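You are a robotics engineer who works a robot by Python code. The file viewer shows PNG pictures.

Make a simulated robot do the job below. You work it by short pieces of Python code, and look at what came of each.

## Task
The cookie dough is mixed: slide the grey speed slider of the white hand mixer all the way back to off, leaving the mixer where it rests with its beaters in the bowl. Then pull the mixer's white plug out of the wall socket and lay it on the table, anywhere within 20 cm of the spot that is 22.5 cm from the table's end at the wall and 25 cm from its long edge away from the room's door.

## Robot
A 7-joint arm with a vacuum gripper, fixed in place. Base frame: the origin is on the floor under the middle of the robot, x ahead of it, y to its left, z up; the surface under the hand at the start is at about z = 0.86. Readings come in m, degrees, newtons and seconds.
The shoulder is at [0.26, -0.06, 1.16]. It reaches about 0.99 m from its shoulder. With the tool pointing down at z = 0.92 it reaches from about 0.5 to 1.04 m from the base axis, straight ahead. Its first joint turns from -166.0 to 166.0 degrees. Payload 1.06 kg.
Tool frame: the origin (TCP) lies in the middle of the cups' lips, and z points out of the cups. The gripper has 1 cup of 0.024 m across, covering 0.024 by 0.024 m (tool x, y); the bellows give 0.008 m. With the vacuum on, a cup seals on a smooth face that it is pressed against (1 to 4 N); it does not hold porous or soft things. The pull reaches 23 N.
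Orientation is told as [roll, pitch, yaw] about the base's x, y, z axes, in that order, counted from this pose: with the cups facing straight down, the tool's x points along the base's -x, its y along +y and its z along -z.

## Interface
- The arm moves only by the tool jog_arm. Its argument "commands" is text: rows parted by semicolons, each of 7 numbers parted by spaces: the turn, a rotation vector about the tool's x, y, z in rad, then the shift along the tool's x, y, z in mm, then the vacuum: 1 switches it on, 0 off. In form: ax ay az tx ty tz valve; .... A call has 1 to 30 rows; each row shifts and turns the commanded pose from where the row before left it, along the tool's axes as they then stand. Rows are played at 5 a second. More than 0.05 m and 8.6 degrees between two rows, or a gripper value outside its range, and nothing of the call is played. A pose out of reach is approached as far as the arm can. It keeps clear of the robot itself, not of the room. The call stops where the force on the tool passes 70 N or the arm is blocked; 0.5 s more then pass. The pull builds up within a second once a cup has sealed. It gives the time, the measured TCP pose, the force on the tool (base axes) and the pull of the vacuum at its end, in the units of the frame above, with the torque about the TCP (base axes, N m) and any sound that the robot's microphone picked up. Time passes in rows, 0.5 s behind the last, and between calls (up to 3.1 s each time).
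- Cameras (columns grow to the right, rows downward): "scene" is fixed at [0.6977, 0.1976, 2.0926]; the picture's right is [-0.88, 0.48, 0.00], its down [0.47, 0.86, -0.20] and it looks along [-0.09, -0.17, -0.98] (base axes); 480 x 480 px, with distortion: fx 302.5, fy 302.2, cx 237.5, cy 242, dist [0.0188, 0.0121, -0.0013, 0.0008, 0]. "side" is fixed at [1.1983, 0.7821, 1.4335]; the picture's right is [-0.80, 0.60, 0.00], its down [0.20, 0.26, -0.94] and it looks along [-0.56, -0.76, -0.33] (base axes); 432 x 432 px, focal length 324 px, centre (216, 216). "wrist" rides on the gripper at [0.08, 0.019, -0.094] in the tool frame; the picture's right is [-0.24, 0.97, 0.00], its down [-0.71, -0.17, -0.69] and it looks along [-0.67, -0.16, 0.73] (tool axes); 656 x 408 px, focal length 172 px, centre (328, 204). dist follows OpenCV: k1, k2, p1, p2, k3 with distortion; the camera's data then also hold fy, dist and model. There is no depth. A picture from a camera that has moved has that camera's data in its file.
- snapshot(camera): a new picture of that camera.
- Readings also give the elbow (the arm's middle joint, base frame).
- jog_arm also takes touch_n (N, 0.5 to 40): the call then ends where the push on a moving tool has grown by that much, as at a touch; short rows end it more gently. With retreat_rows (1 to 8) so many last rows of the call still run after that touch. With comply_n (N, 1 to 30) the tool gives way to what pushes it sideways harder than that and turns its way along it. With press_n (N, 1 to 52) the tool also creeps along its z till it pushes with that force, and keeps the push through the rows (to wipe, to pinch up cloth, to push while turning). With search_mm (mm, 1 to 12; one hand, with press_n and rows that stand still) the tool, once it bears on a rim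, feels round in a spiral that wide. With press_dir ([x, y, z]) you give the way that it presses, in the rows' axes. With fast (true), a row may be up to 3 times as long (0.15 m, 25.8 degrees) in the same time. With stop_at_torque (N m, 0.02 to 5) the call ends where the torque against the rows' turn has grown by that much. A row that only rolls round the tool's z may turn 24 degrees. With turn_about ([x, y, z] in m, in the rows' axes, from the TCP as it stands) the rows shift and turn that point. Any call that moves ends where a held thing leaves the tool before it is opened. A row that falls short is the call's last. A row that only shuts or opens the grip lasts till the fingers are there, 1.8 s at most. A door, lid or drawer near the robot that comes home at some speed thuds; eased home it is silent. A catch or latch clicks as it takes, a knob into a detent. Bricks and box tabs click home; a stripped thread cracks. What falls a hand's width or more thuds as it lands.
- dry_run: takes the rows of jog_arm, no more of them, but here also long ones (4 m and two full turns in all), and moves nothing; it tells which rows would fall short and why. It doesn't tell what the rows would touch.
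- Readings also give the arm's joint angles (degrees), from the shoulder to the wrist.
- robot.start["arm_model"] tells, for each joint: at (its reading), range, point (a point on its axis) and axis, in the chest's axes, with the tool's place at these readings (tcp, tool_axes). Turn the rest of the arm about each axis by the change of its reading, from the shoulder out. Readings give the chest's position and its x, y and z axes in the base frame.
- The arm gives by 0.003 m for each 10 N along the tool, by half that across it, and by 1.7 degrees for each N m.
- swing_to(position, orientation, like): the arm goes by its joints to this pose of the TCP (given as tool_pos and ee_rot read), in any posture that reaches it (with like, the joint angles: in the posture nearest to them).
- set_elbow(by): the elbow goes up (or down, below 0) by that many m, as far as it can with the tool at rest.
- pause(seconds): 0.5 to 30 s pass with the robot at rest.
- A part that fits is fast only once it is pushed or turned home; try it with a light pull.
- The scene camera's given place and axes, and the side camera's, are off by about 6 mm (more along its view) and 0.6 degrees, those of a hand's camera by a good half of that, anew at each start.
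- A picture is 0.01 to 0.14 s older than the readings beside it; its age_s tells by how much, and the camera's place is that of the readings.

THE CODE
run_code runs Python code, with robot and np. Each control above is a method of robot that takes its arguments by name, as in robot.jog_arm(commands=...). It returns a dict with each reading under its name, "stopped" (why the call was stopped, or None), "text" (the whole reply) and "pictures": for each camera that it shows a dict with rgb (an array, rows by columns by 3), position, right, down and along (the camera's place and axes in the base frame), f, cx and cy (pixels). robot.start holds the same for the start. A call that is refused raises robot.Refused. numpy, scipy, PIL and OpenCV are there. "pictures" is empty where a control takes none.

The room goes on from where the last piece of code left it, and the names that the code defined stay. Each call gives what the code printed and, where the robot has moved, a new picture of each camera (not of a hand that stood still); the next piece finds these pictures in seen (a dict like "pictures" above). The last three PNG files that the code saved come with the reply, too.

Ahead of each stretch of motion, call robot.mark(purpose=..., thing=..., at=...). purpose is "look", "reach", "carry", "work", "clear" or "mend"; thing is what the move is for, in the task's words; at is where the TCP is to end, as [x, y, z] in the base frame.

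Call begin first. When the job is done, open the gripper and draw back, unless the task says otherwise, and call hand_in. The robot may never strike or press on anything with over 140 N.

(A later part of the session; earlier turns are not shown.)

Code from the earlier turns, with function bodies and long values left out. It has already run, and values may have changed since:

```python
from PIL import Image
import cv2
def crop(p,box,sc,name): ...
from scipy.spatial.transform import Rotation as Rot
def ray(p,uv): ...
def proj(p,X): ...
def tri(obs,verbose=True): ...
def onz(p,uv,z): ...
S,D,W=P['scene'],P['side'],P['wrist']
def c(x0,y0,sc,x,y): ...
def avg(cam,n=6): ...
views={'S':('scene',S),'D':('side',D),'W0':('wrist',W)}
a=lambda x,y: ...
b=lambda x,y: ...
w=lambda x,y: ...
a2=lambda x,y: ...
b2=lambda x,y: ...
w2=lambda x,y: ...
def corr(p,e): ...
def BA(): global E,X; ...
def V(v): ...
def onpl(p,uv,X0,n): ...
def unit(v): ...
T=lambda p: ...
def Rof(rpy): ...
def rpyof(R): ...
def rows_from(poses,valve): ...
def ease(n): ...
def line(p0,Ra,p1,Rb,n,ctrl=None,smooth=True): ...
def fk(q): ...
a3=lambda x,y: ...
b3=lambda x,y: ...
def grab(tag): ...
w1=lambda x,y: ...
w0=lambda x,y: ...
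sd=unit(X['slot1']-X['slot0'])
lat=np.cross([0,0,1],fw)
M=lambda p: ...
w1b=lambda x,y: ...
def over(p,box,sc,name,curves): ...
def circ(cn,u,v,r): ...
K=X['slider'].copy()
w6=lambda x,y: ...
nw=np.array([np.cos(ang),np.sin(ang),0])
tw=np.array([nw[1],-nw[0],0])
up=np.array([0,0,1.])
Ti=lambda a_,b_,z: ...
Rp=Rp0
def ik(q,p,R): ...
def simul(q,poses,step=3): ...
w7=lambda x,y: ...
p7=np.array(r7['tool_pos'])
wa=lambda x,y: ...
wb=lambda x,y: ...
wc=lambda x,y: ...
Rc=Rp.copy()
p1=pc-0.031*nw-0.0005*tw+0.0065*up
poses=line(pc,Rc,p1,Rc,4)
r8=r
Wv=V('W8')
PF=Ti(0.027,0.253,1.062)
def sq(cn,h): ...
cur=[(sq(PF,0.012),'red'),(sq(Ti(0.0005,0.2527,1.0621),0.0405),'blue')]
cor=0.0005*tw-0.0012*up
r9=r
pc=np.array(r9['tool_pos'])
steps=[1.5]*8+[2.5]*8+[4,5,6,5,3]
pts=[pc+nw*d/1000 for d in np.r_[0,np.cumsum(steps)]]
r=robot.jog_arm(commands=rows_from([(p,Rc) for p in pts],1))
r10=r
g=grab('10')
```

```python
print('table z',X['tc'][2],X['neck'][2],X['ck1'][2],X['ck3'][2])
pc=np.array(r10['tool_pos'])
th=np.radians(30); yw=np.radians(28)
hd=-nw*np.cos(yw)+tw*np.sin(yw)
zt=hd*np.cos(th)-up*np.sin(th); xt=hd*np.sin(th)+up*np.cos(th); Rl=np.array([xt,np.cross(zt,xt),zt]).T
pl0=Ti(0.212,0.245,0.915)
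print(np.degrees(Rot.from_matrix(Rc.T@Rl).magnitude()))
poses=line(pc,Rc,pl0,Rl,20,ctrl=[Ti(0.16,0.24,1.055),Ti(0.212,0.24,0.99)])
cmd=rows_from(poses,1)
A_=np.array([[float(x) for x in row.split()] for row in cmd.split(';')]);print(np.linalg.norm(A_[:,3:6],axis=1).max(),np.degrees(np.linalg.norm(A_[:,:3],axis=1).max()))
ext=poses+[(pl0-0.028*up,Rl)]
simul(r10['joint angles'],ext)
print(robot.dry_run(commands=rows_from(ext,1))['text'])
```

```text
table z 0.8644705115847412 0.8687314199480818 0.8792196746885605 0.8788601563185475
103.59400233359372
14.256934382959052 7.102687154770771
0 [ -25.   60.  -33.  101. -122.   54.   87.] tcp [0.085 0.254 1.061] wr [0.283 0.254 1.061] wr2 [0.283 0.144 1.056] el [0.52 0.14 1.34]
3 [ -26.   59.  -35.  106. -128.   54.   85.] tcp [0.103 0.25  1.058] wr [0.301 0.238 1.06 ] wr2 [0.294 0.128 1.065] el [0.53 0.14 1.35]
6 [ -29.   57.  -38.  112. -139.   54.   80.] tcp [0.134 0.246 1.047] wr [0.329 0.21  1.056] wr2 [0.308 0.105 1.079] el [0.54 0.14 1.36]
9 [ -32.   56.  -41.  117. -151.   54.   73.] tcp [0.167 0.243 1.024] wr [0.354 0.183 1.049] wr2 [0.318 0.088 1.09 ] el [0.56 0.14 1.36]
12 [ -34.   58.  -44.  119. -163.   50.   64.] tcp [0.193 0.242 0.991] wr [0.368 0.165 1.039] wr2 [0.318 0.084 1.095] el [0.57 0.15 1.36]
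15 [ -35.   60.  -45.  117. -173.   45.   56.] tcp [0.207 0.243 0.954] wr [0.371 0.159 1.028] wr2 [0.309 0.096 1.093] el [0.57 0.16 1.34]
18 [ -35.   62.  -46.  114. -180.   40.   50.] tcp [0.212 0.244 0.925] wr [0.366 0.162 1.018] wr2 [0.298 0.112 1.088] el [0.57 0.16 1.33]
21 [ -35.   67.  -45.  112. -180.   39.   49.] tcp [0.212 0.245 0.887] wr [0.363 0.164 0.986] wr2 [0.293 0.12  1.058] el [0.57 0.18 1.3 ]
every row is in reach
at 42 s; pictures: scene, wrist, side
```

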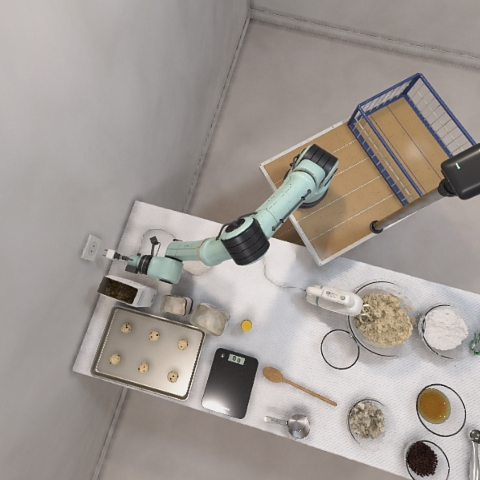

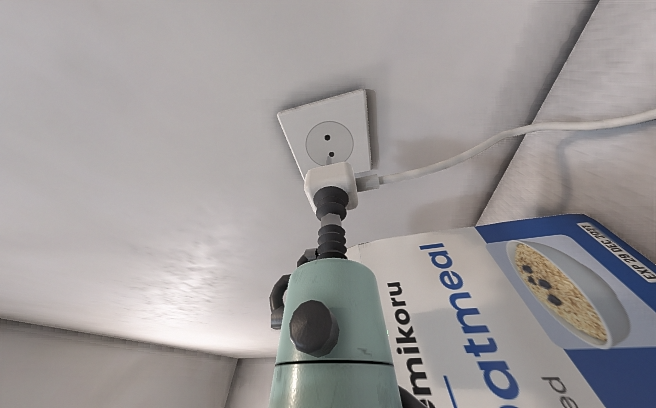

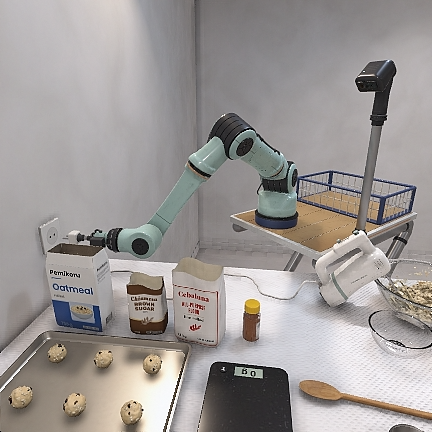

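```python
th=np.radians(30); yw=np.radians(8)
hd=-nw*np.cos(yw)+tw*np.sin(yw)
zt=hd*np.cos(th)-up*np.sin(th); xt=hd*np.sin(th)+up*np.cos(th); Rl=np.array([xt,np.cross(zt,xt),zt]).T
pl0=Ti(0.212,0.238,0.917)
poses=line(pc,Rc,pl0,Rl,19,ctrl=[Ti(0.16,0.24,1.055),Ti(0.212,0.236,0.99)])
cmd=rows_from(poses,1)
A_=np.array([[float(x) for x in row.split()] for row in cmd.split(';')]);print(np.linalg.norm(A_[:,3:6],axis=1).max(),np.degrees(np.linalg.norm(A_[:,:3],axis=1).max()))
ext=poses+[(pl0-0.028*up,Rl)]
simul(r10['joint angles'],ext)
print(robot.dry_run(commands=rows_from(ext,1))['text'])
```

```text
14.951480394930798 6.947979193400668
0 [ -25.   60.  -33.  101. -122.   54.   87.] tcp [0.085 0.254 1.061] wr [0.283 0.254 1.061] wr2 [0.283 0.144 1.056] el [0.52 0.14 1.34]
3 [ -27.   58.  -35.  106. -126.   53.   83.] tcp [0.105 0.25  1.058] wr [0.302 0.241 1.064] wr2 [0.297 0.132 1.067] el [0.53 0.14 1.35]
6 [ -30.   56.  -37.  112. -133.   50.   75.] tcp [0.138 0.245 1.046] wr [0.333 0.223 1.066] wr2 [0.319 0.114 1.081] el [0.55 0.14 1.37]
9 [ -33.   55.  -39.  117. -140.   46.   64.] tcp [0.172 0.241 1.02 ] wr [0.362 0.207 1.061] wr2 [0.338 0.103 1.088] el [0.57 0.14 1.37]
12 [ -36.   57.  -41.  118. -144.   39.   51.] tcp [0.197 0.238 0.983] wr [0.38  0.202 1.049] wr2 [0.347 0.104 1.086] el [0.59 0.15 1.36]
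15 [ -39.   60.  -43.  117. -147.   31.   41.] tcp [0.209 0.238 0.947] wr [0.385 0.206 1.032] wr2 [0.346 0.114 1.078] el [0.6  0.16 1.34]
18 [ -40.   63.  -45.  115. -149.   26.   34.] tcp [0.212 0.238 0.921] wr [0.383 0.213 1.018] wr2 [0.341 0.125 1.069] el [0.6  0.17 1.32]
20 [ -39.   67.  -44.  113. -148.   26.   34.] tcp [0.212 0.238 0.889] wr [0.382 0.214 0.988] wr2 [0.339 0.128 1.041] el [0.6  0.18 1.3 ]
every row is in reach
at 42 s; pictures: scene, wrist, side
```

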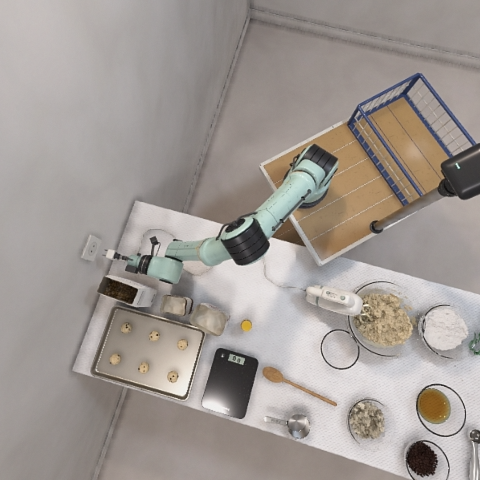

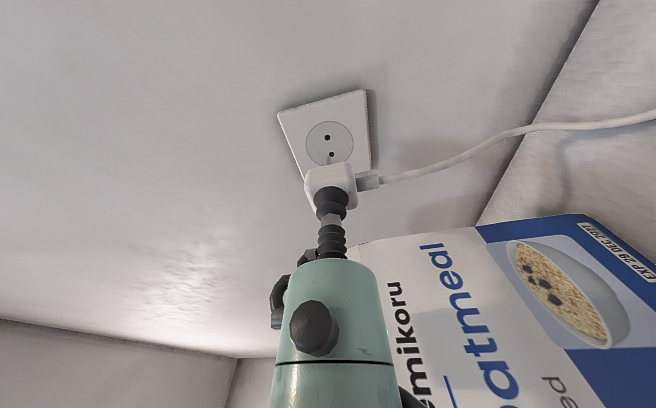

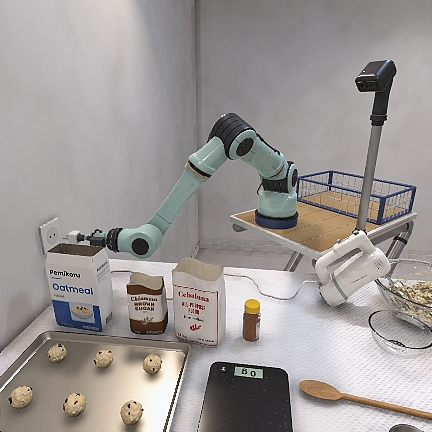

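```python
robot.mark(purpose='carry',thing="mixer's white plug",at=[float(x) for x in pl0-0.024*up])
r=robot.jog_arm(commands=cmd);print(r['text']);r11=r
Rc=Rl.copy()
print(T(np.array(r['tool_pos'])))
g=grab('11')
crop(g['W'],(180,40,540,270),3,'a.png')
crop(g['S'],(90,190,270,340),6,'c.png')
```

```text
time_s: 46.4
tool_pos: [0.8929, -0.068, 0.916]
ee_rot: [0.0, 59.9, 143.1]
force: [-0.8, 1.0, 0.9]
torque: [0.01, -0.03, 0.0]
pull: 23.3
joint angles: [-38.4, 62.3, -43.2, 114.9, -147.9, 26.3, 30.1]
elbow: [0.5728, 0.1535, 1.329]
joints allow a turn about the tool's z of: [240.0, -220.0]
chest position: [0.2599, 0.0008, 1.1599]
chest axes: [[1.0, 0.0, -0.0007], [0.0, 1.0, -0.0007], [0.0007, 0.0007, 1.0]]
[0.2118 0.2362 0.916 ]
at 46 s; pictures: scene, wrist, side, a.png, c.png
```

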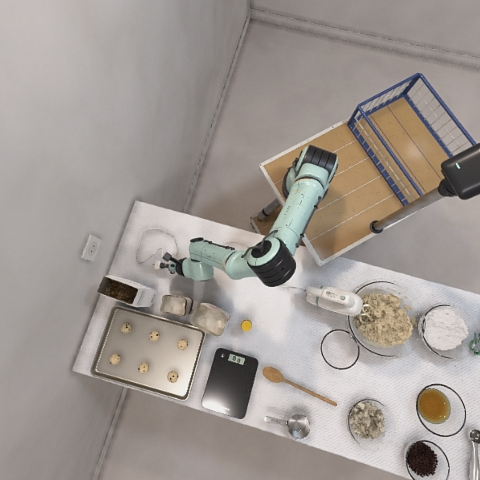

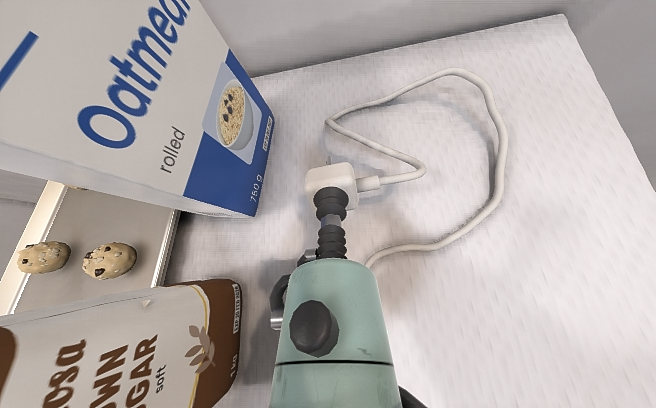

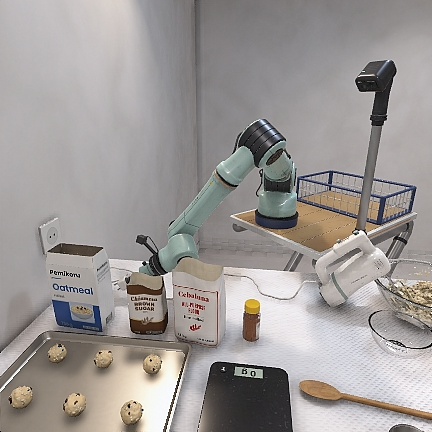

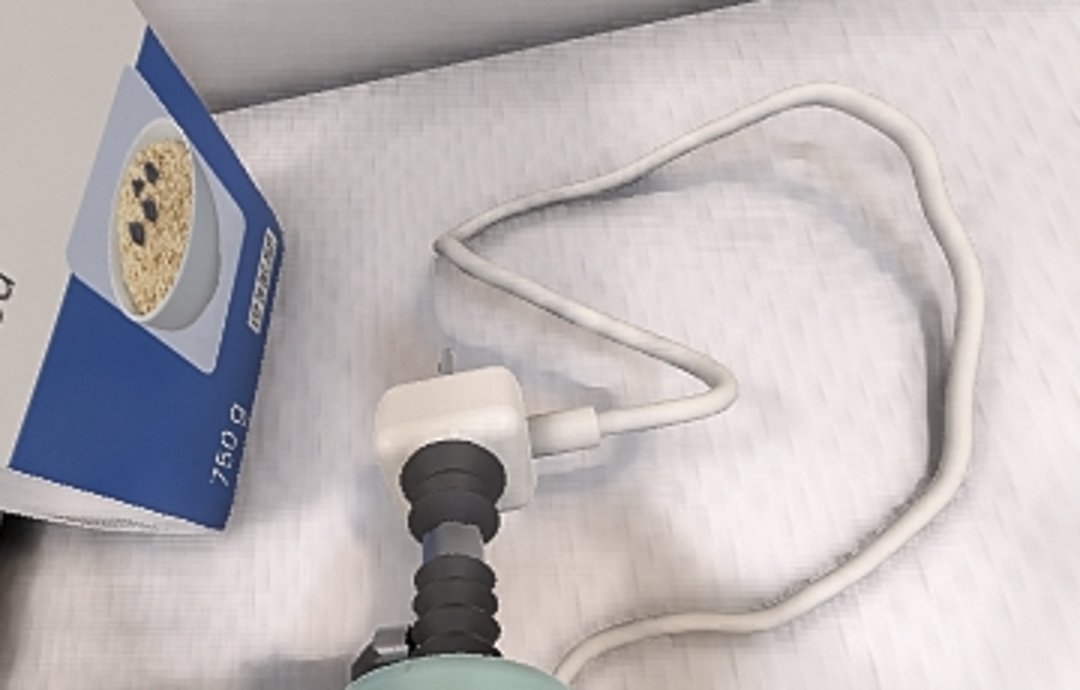

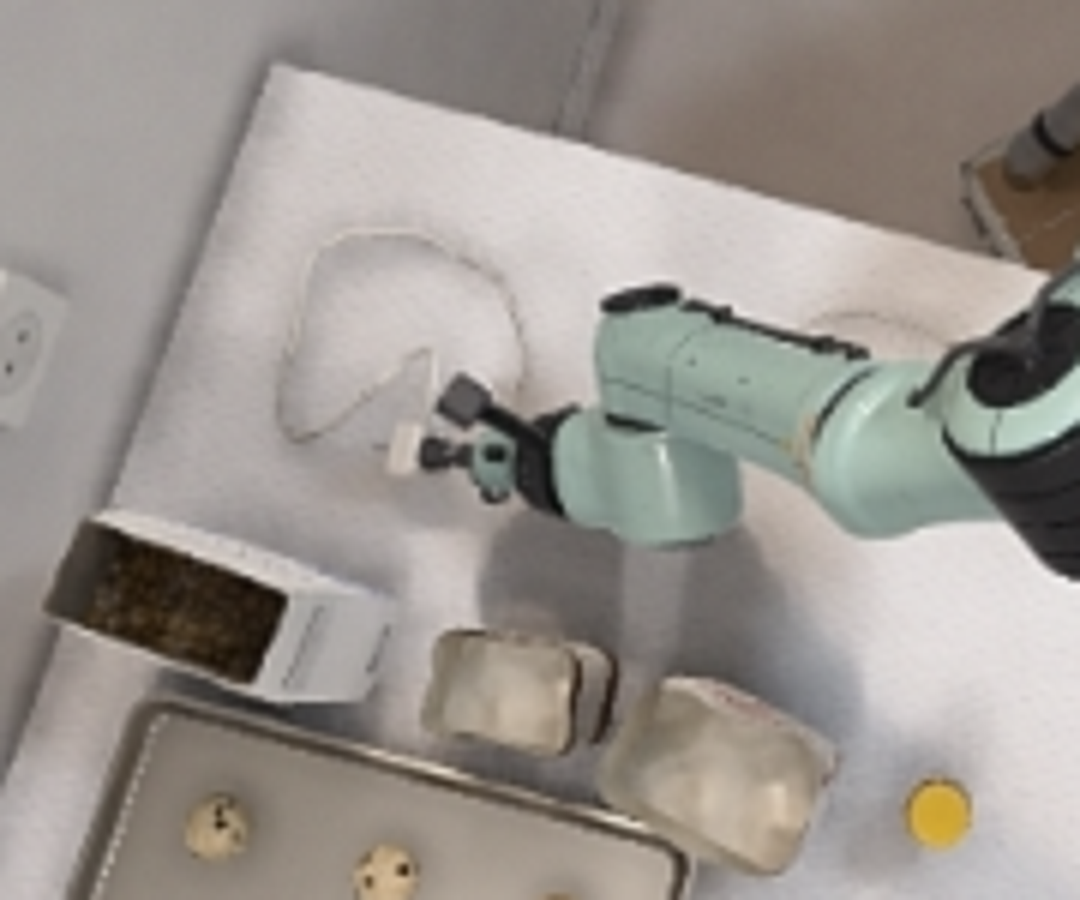

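```python
f0=robot.pause(seconds=0.5)['force'];print(f0)
pc=np.array(r11['tool_pos'])
steps=[4,4,4,3]+[1.5]*10
pts=[pc-up*d/1000 for d in np.r_[0,np.cumsum(steps)]]
r=robot.jog_arm(commands=rows_from([(p,Rc) for p in pts],1),touch_n=2.0);print(r['text']);r12=r
print(T(np.array(r['tool_pos'])))
r=robot.pause(seconds=0.5);print(r['force'],r['torque'],r['pull'])
g=grab('12')
crop(g['W'],(250,110,450,260),6,'a.png')
```

```text
[-0.1, -0.3, 0.1]
time_s: 49.9
tool_pos: [0.8928, -0.0671, 0.8937]
ee_rot: [-0.2, 60.0, 142.9]
force: [-1.3, 0.5, 0.1]
torque: [-0.02, 0.0, -0.04]
pull: 23.1
joint angles: [-37.7, 65.1, -41.6, 113.5, -146.4, 27.7, 30.6]
elbow: [0.581, 0.1564, 1.3058]
joints allow a turn about the tool's z of: [230.0, -220.0]
chest position: [0.2599, 0.0008, 1.1599]
chest axes: [[1.0, 0.0, -0.0007], [0.0, 1.0, -0.0007], [0.0007, 0.0007, 1.0]]
stopped in row 12: the force on the tool changed by as much as was asked; the commanded pose now lies on the row's line, as far along as the tool got
[0.2125 0.2368 0.8937]
[0.3, 0.5, -0.9] [-0.02, -0.02, -0.02] 23.2
at 50 s; pictures: scene, wrist, side, a.png
```

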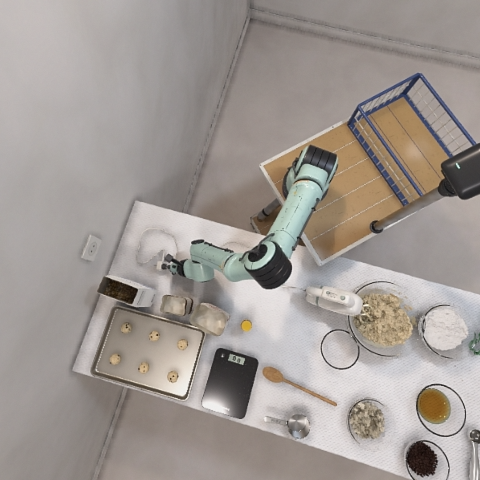

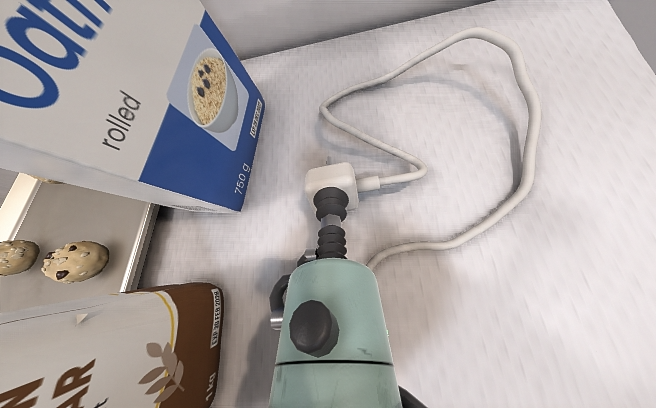

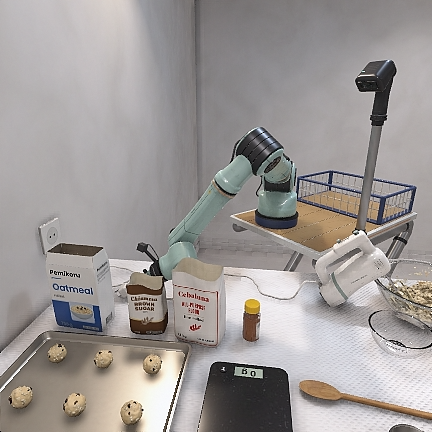

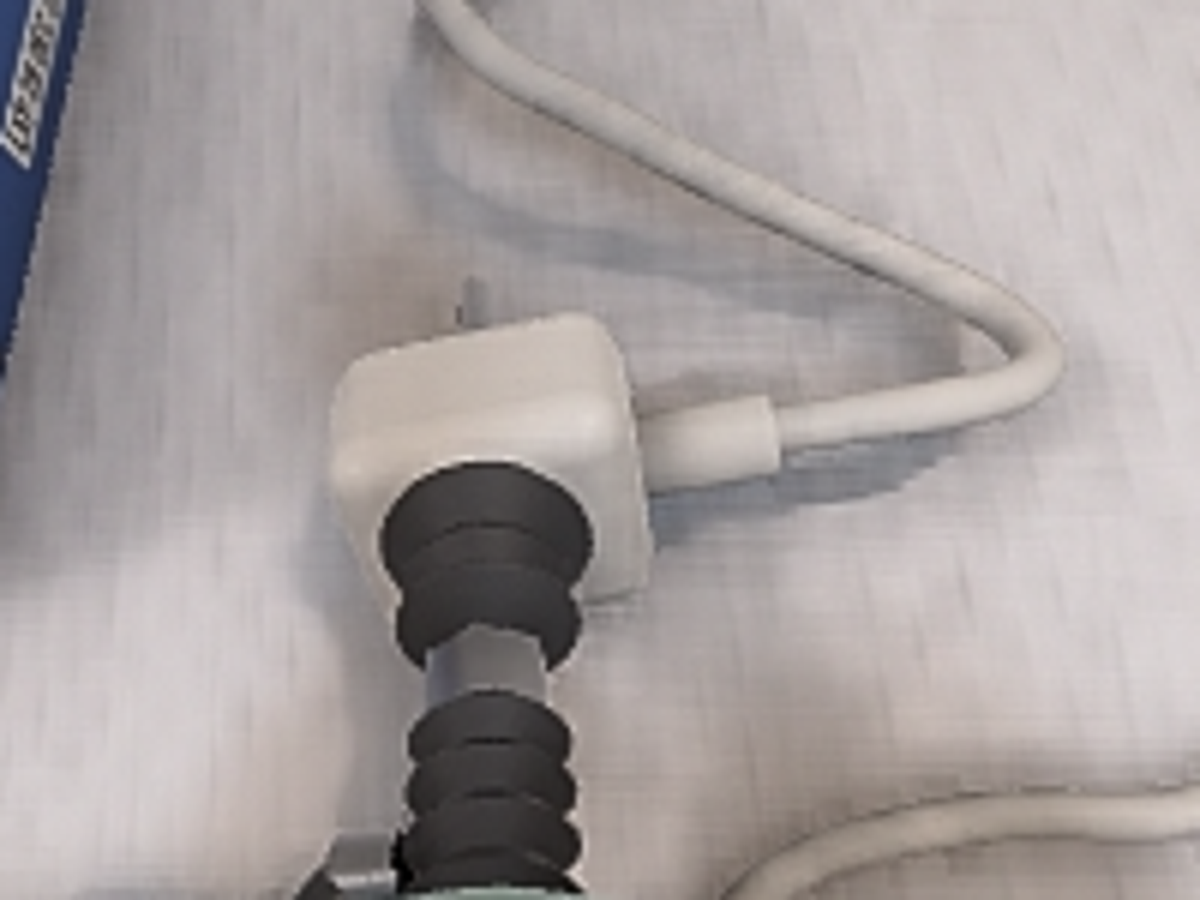

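```python
print(T(tri([(V('W11'),np.array([564,13.5])),(V('S'),np.array([136,200.5]))])))
print(T(tri([(V('W11'),np.array([254.7,216.7])),(V('W12'),np.array([241,212.])),(V('S'),a3(520,602))])))
p=np.array(r12['tool_pos']);print('lower pin tip',T(p+Rc@np.array([-0.012,0,0.044])))
r=robot.pause(seconds=1.5);print(r['force'],r['torque'])
```

```text
[ 0.8781 -0.3856  0.8603] [array([1.4, 0.7]), array([-0.3,  0.1])]
[-0.0015  0.0004  0.8603]
[0.965  0.0009 0.8604] [array([ 0.8, -0.4]), array([-1. , -1.1]), array([0.4, 0.1])]
[0.2092 0.3359 0.8604]
lower pin tip [0.1807 0.2412 0.8613]
[-0.2, -0.3, 0.4] [-0.04, -0.03, -0.01]
at 52 s; pictures: scene, wrist, side
```

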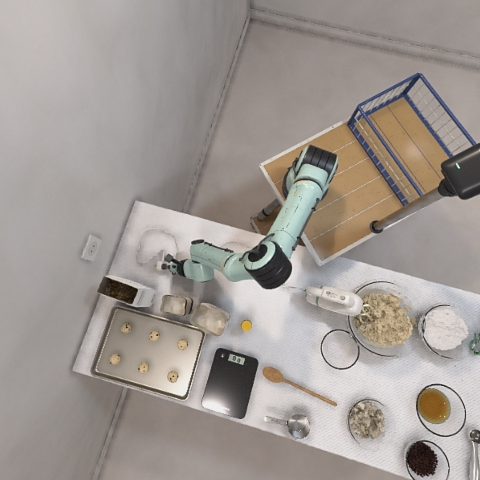

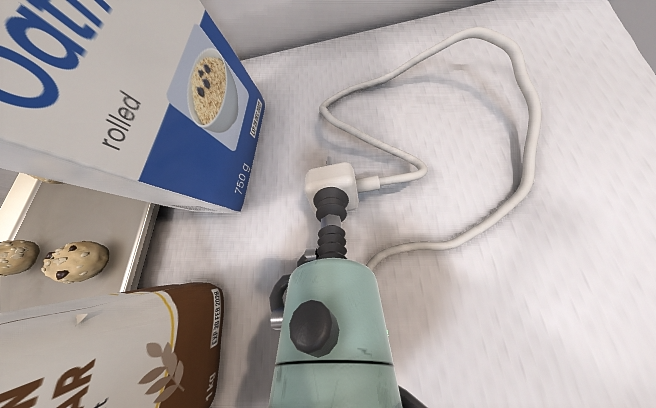

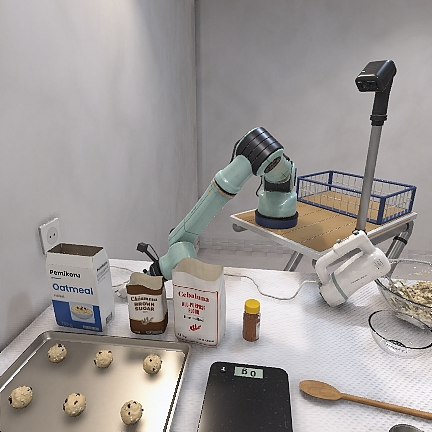

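```python
pc=np.array(r12['tool_pos'])
pe=Ti(0.29,0.215,1.03)
poses=[(pc,Rc)]*4+line(pc,Rc,pe,Rc,11,ctrl=[pc-0.05*Rc[:,2]])
robot.mark(purpose='clear',thing="mixer's white plug",at=[float(x) for x in pe])
r=robot.jog_arm(commands=rows_from(poses,0));print(r['text']);r13=r
g=grab('13')
crop(g['W'],(220,60,460,220),5,'a.png')
crop(g['S'],(70,190,250,350),6,'b.png')
d=np.abs(g['S']['rgb'].astype(int)-S['rgb']).max(2); d2=np.abs(g['D']['rgb'].astype(int)-D['rgb']).max(2)
im=np.zeros((480,912),np.uint8);im[:,:480]=np.clip(d*3,0,255);im[:432,480:]=np.clip(d2*3,0,255)
Image.fromarray(im).resize((1368,720)).save('c.png')
```

```text
time_s: 55.7
tool_pos: [0.8237, -0.0285, 1.0285]
ee_rot: [-0.2, 59.9, 143.0]
force: [-0.6, 0.6, -0.3]
torque: [-0.01, 0.0, -0.01]
pull: 0.0
joint angles: [-53.6, 46.9, -52.6, 129.8, -143.0, 23.2, 21.7]
elbow: [0.4767, 0.1773, 1.4256]
joints allow a turn about the tool's z of: [180.0, -210.0]
chest position: [0.2604, 0.0003, 1.1598]
chest axes: [[1.0, 0.0, -0.0011], [0.0, 1.0, -0.0003], [0.0011, 0.0003, 1.0]]
at 56 s; pictures: scene, wrist, side, a.png, b.png, c.png
```

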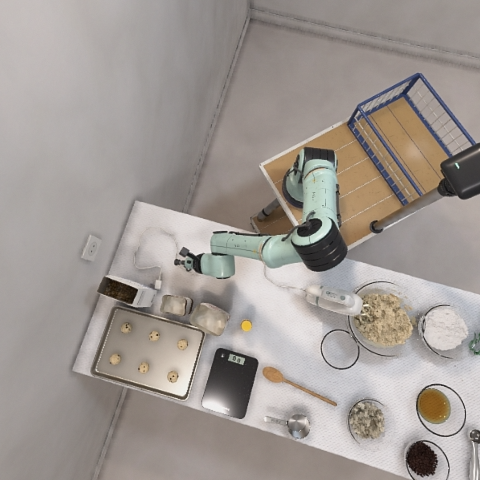

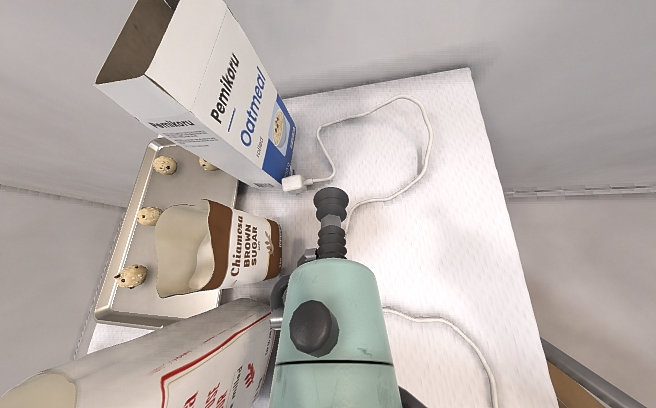

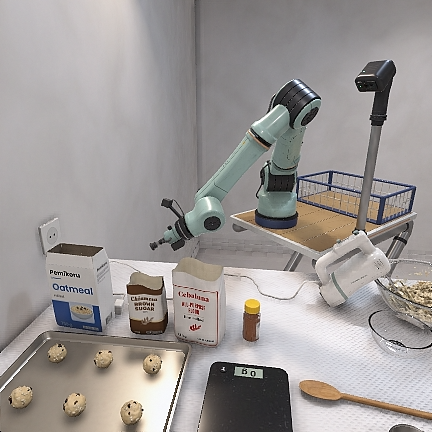

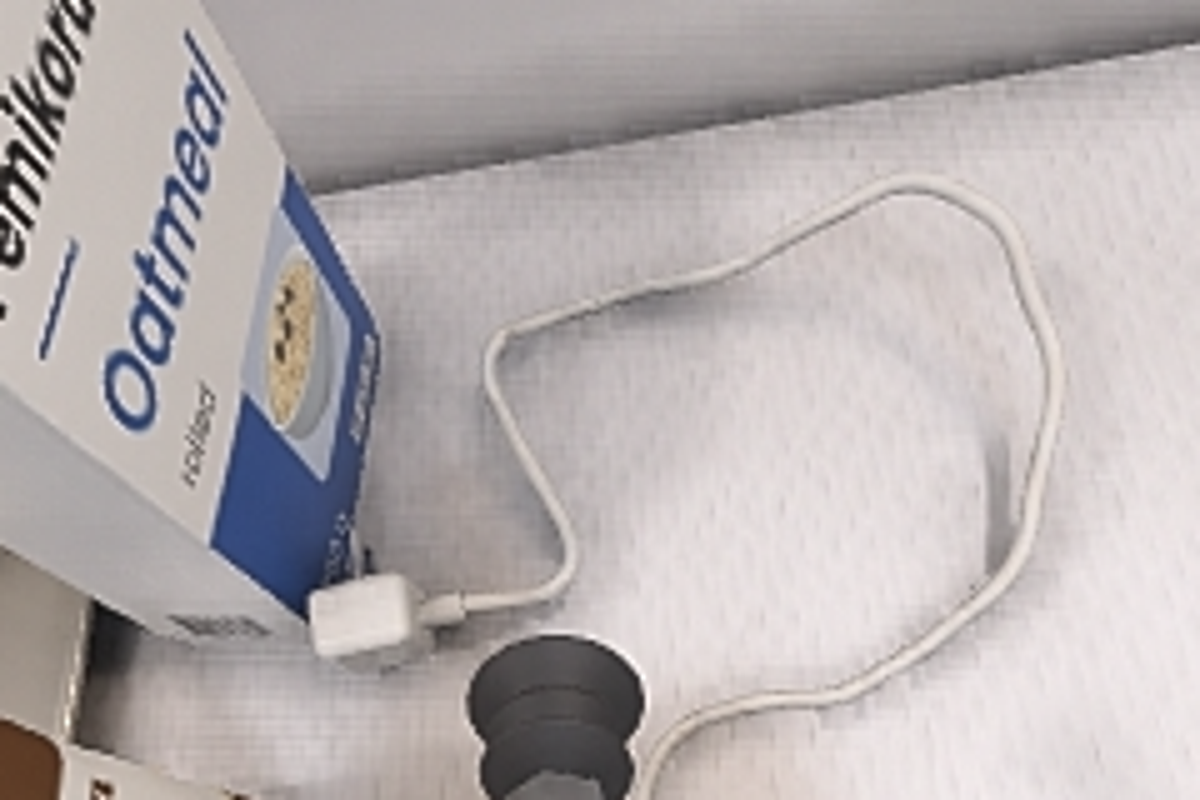

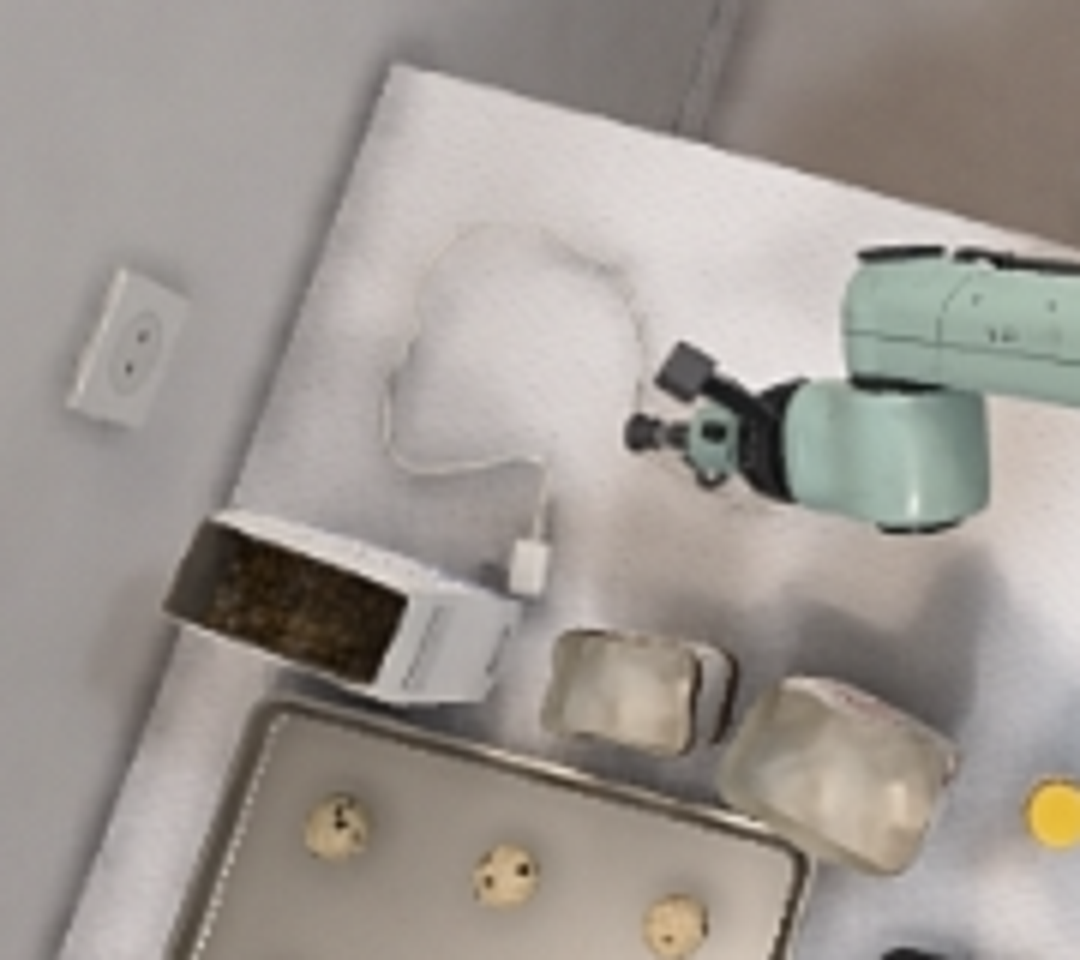

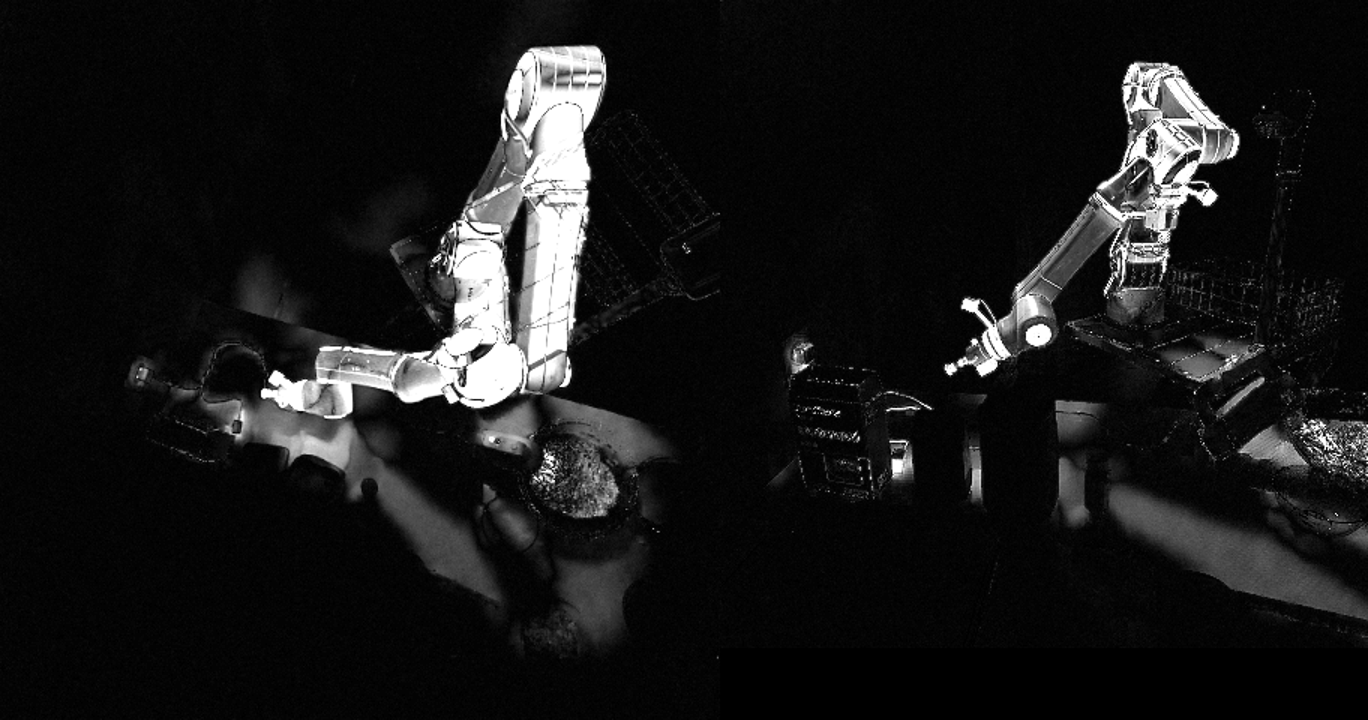

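```python
gA=g
robot.pause(seconds=2.3)
g=grab('14')
for k,box in (('W',(270,165,320,205)),('S',(345,285,400,340)),('D',(375,262,432,310))):
    x0,y0,x1,y1=box;print(k,np.abs(g[k]['rgb'][y0:y1,x0:x1].astype(int)-gA[k]['rgb'][y0:y1,x0:x1]).mean())
print('running, for comparison',np.abs(views['D1'][1]['rgb'][262:310,375:432].astype(int)-views['D2'][1]['rgb'][262:310,375:432]).mean())
pp=T(tri([(V('W14'),c(220,60,5,360,612)),(V('S14'),a3(528,567))]));print(pp,np.hypot(pp[0]-.225,pp[1]-.25))
gr=lambda p,b:cv2.cvtColor(p['rgb'][b[1]:b[3],b[0]:b[2]],cv2.COLOR_RGB2GRAY).astype(np.float32)
for n,bx in (('oatmeal',(48,262,96,326)),('mixer',(322,240,386,300))):
    wm=np.eye(2,3,dtype=np.float32);cv2.findTransformECC(gr(D,bx),gr(g['D'],bx),wm,cv2.MOTION_TRANSLATION);print(n,wm[:,2])
crop(g['W'],(262,155,332,210),14,'a.png')
crop(g['D'],(90,275,150,330),14,'b.png')
over(V('D14'),(305,215,432,320),8,'c.png',[(circ(K-0.012*sd,sd,lat,0.005),'red')])
```

```text
W 3.1973333333333334
S 0.8231404958677686
D 0.8858430799220273
running, for comparison 11.628898635477583
[ 0.9456 -0.0142  0.8891] [array([-0.1,  0.3]), array([-0.1, -0.1])]
[0.2123 0.3115 0.8891] 0.06280317937945051
oatmeal [-0.103   0.0646]
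mixer [0.0842 0.1447]
at 58 s; pictures: scene, wrist, side, a.png, b.png, c.png
```

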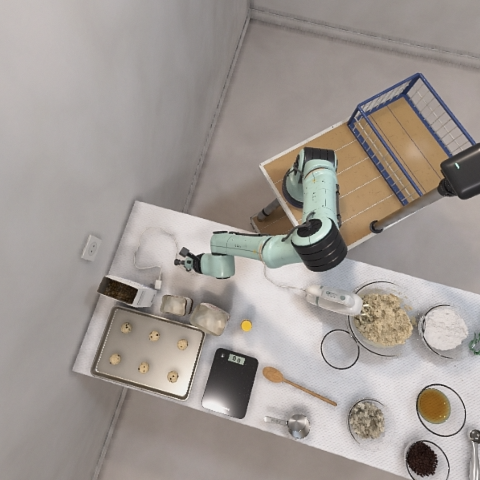

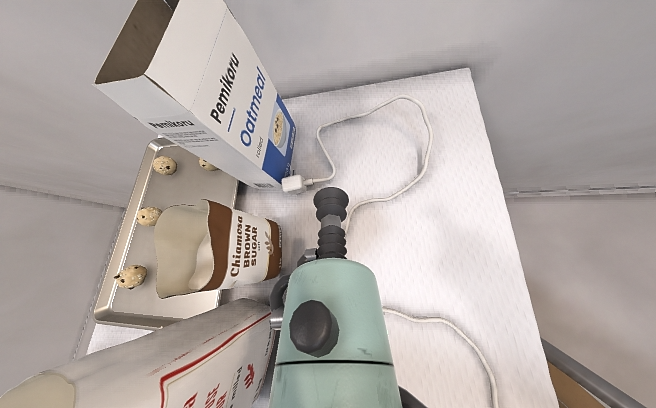

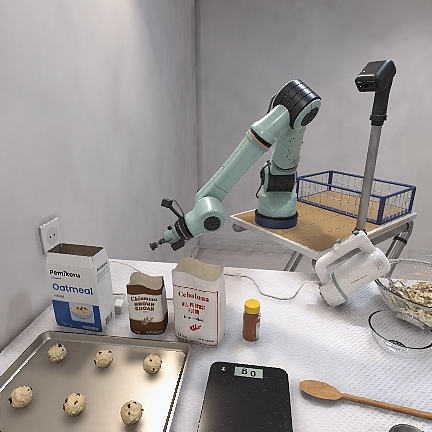

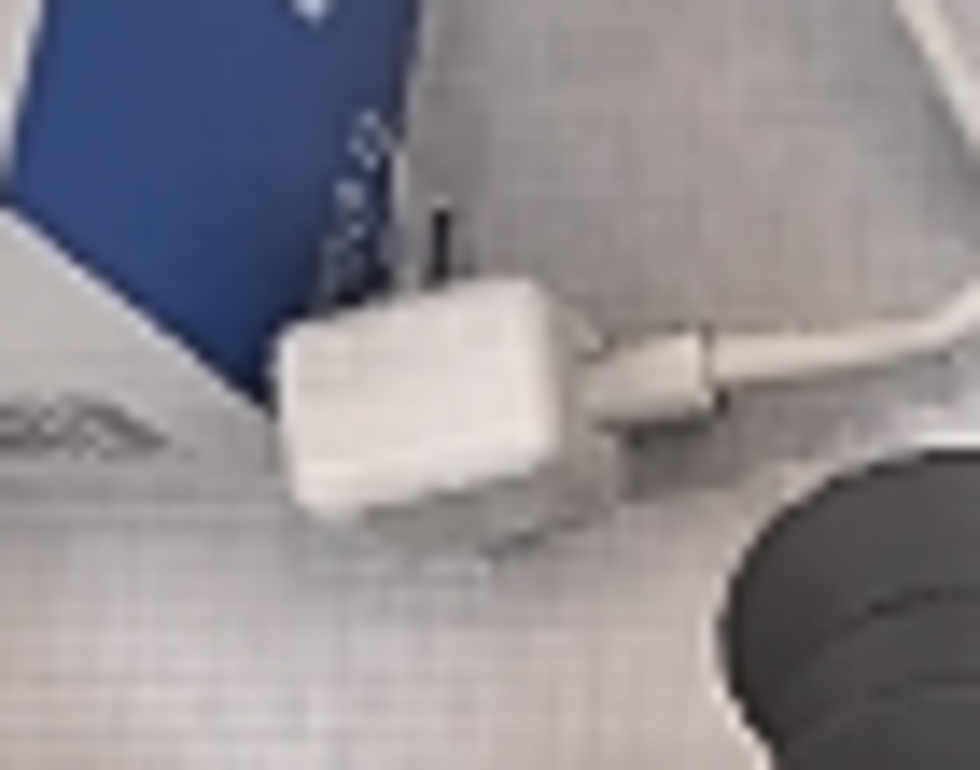

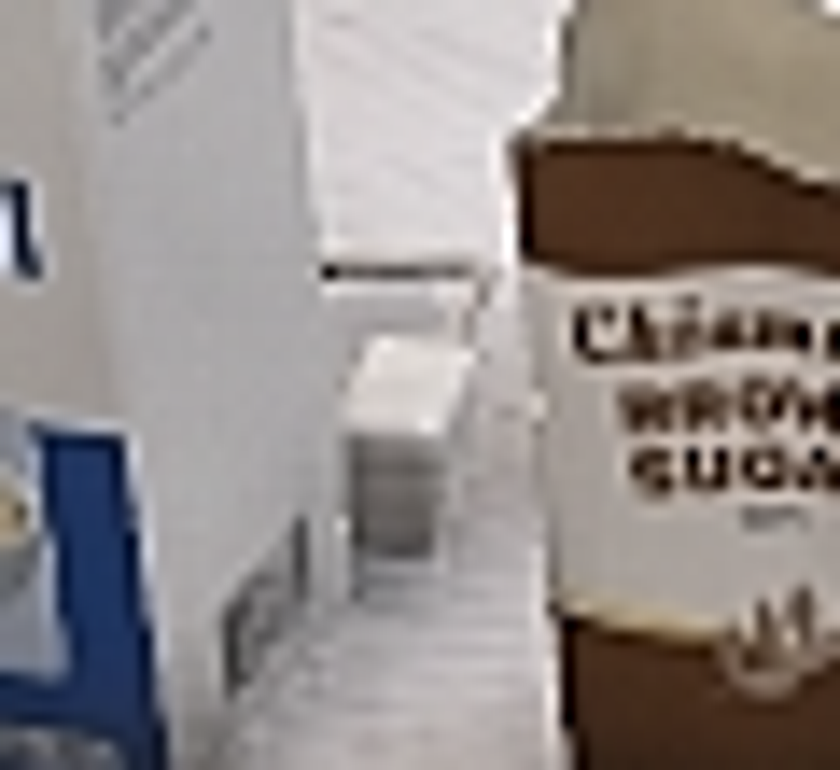

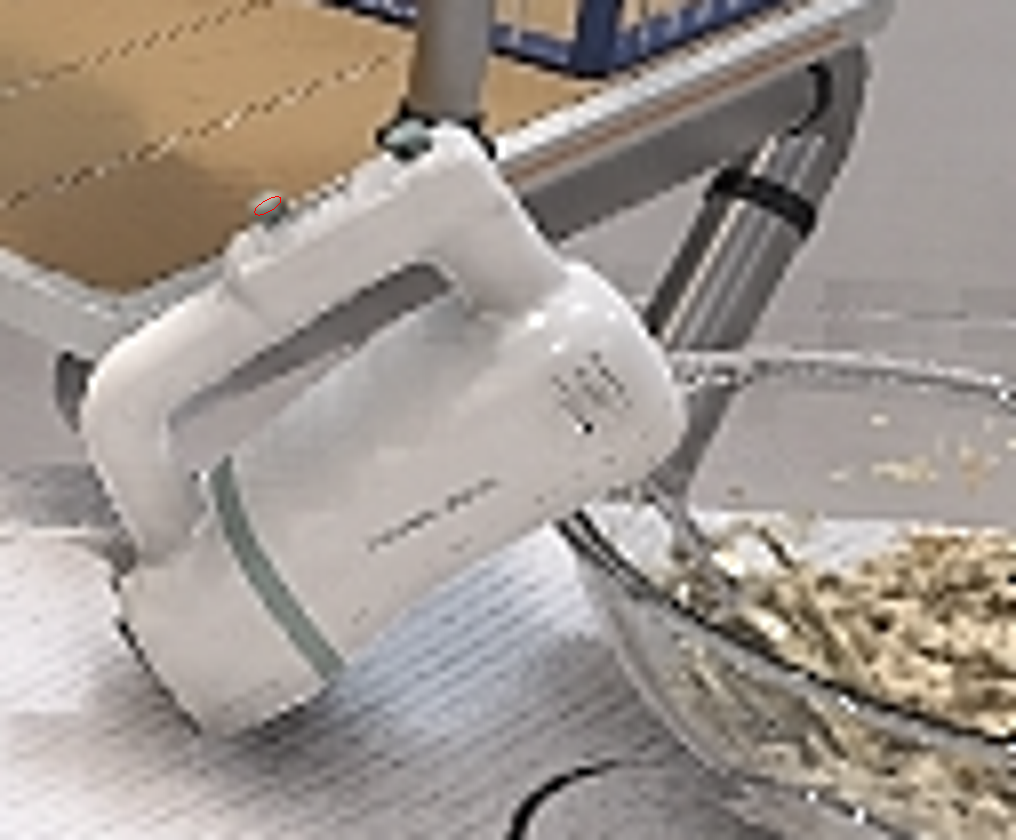

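```python
robot.pause(seconds=4)
gB=grab('15')
for n,bx in (('plug',(280,170,310,197)),('box print',(222,70,268,150))):
    for u,v in ((gA,g),(g,gB)):
        wm=np.eye(2,3,dtype=np.float32);cv2.findTransformECC(gr(u['W'],bx),gr(v['W'],bx),wm,cv2.MOTION_TRANSLATION);print(n,wm[:,2])
```

```text
plug [-0.1377  0.1391]
plug [ 0.0294 -0.0073]
box print [-0.1509  0.0559]
box print [-0.0289  0.0026]
at 62 s; pictures: scene, wrist, side
```

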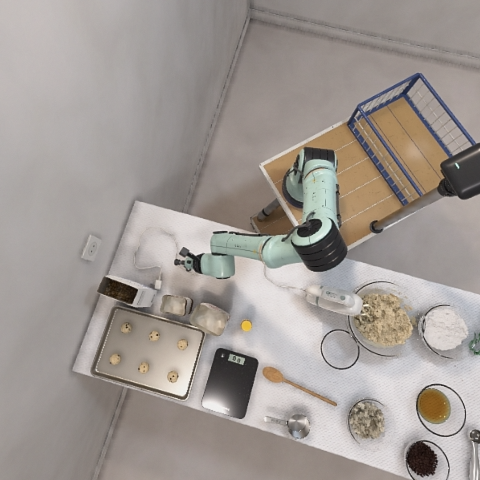

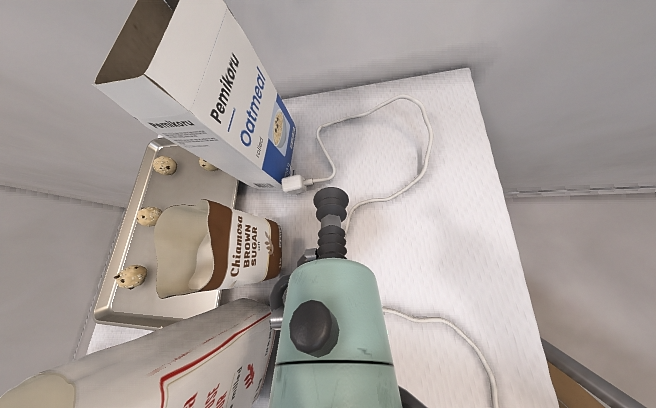

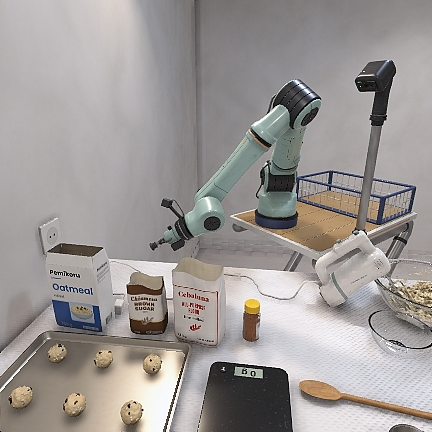

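Request:
hand_in()

```text
Handed in.
```

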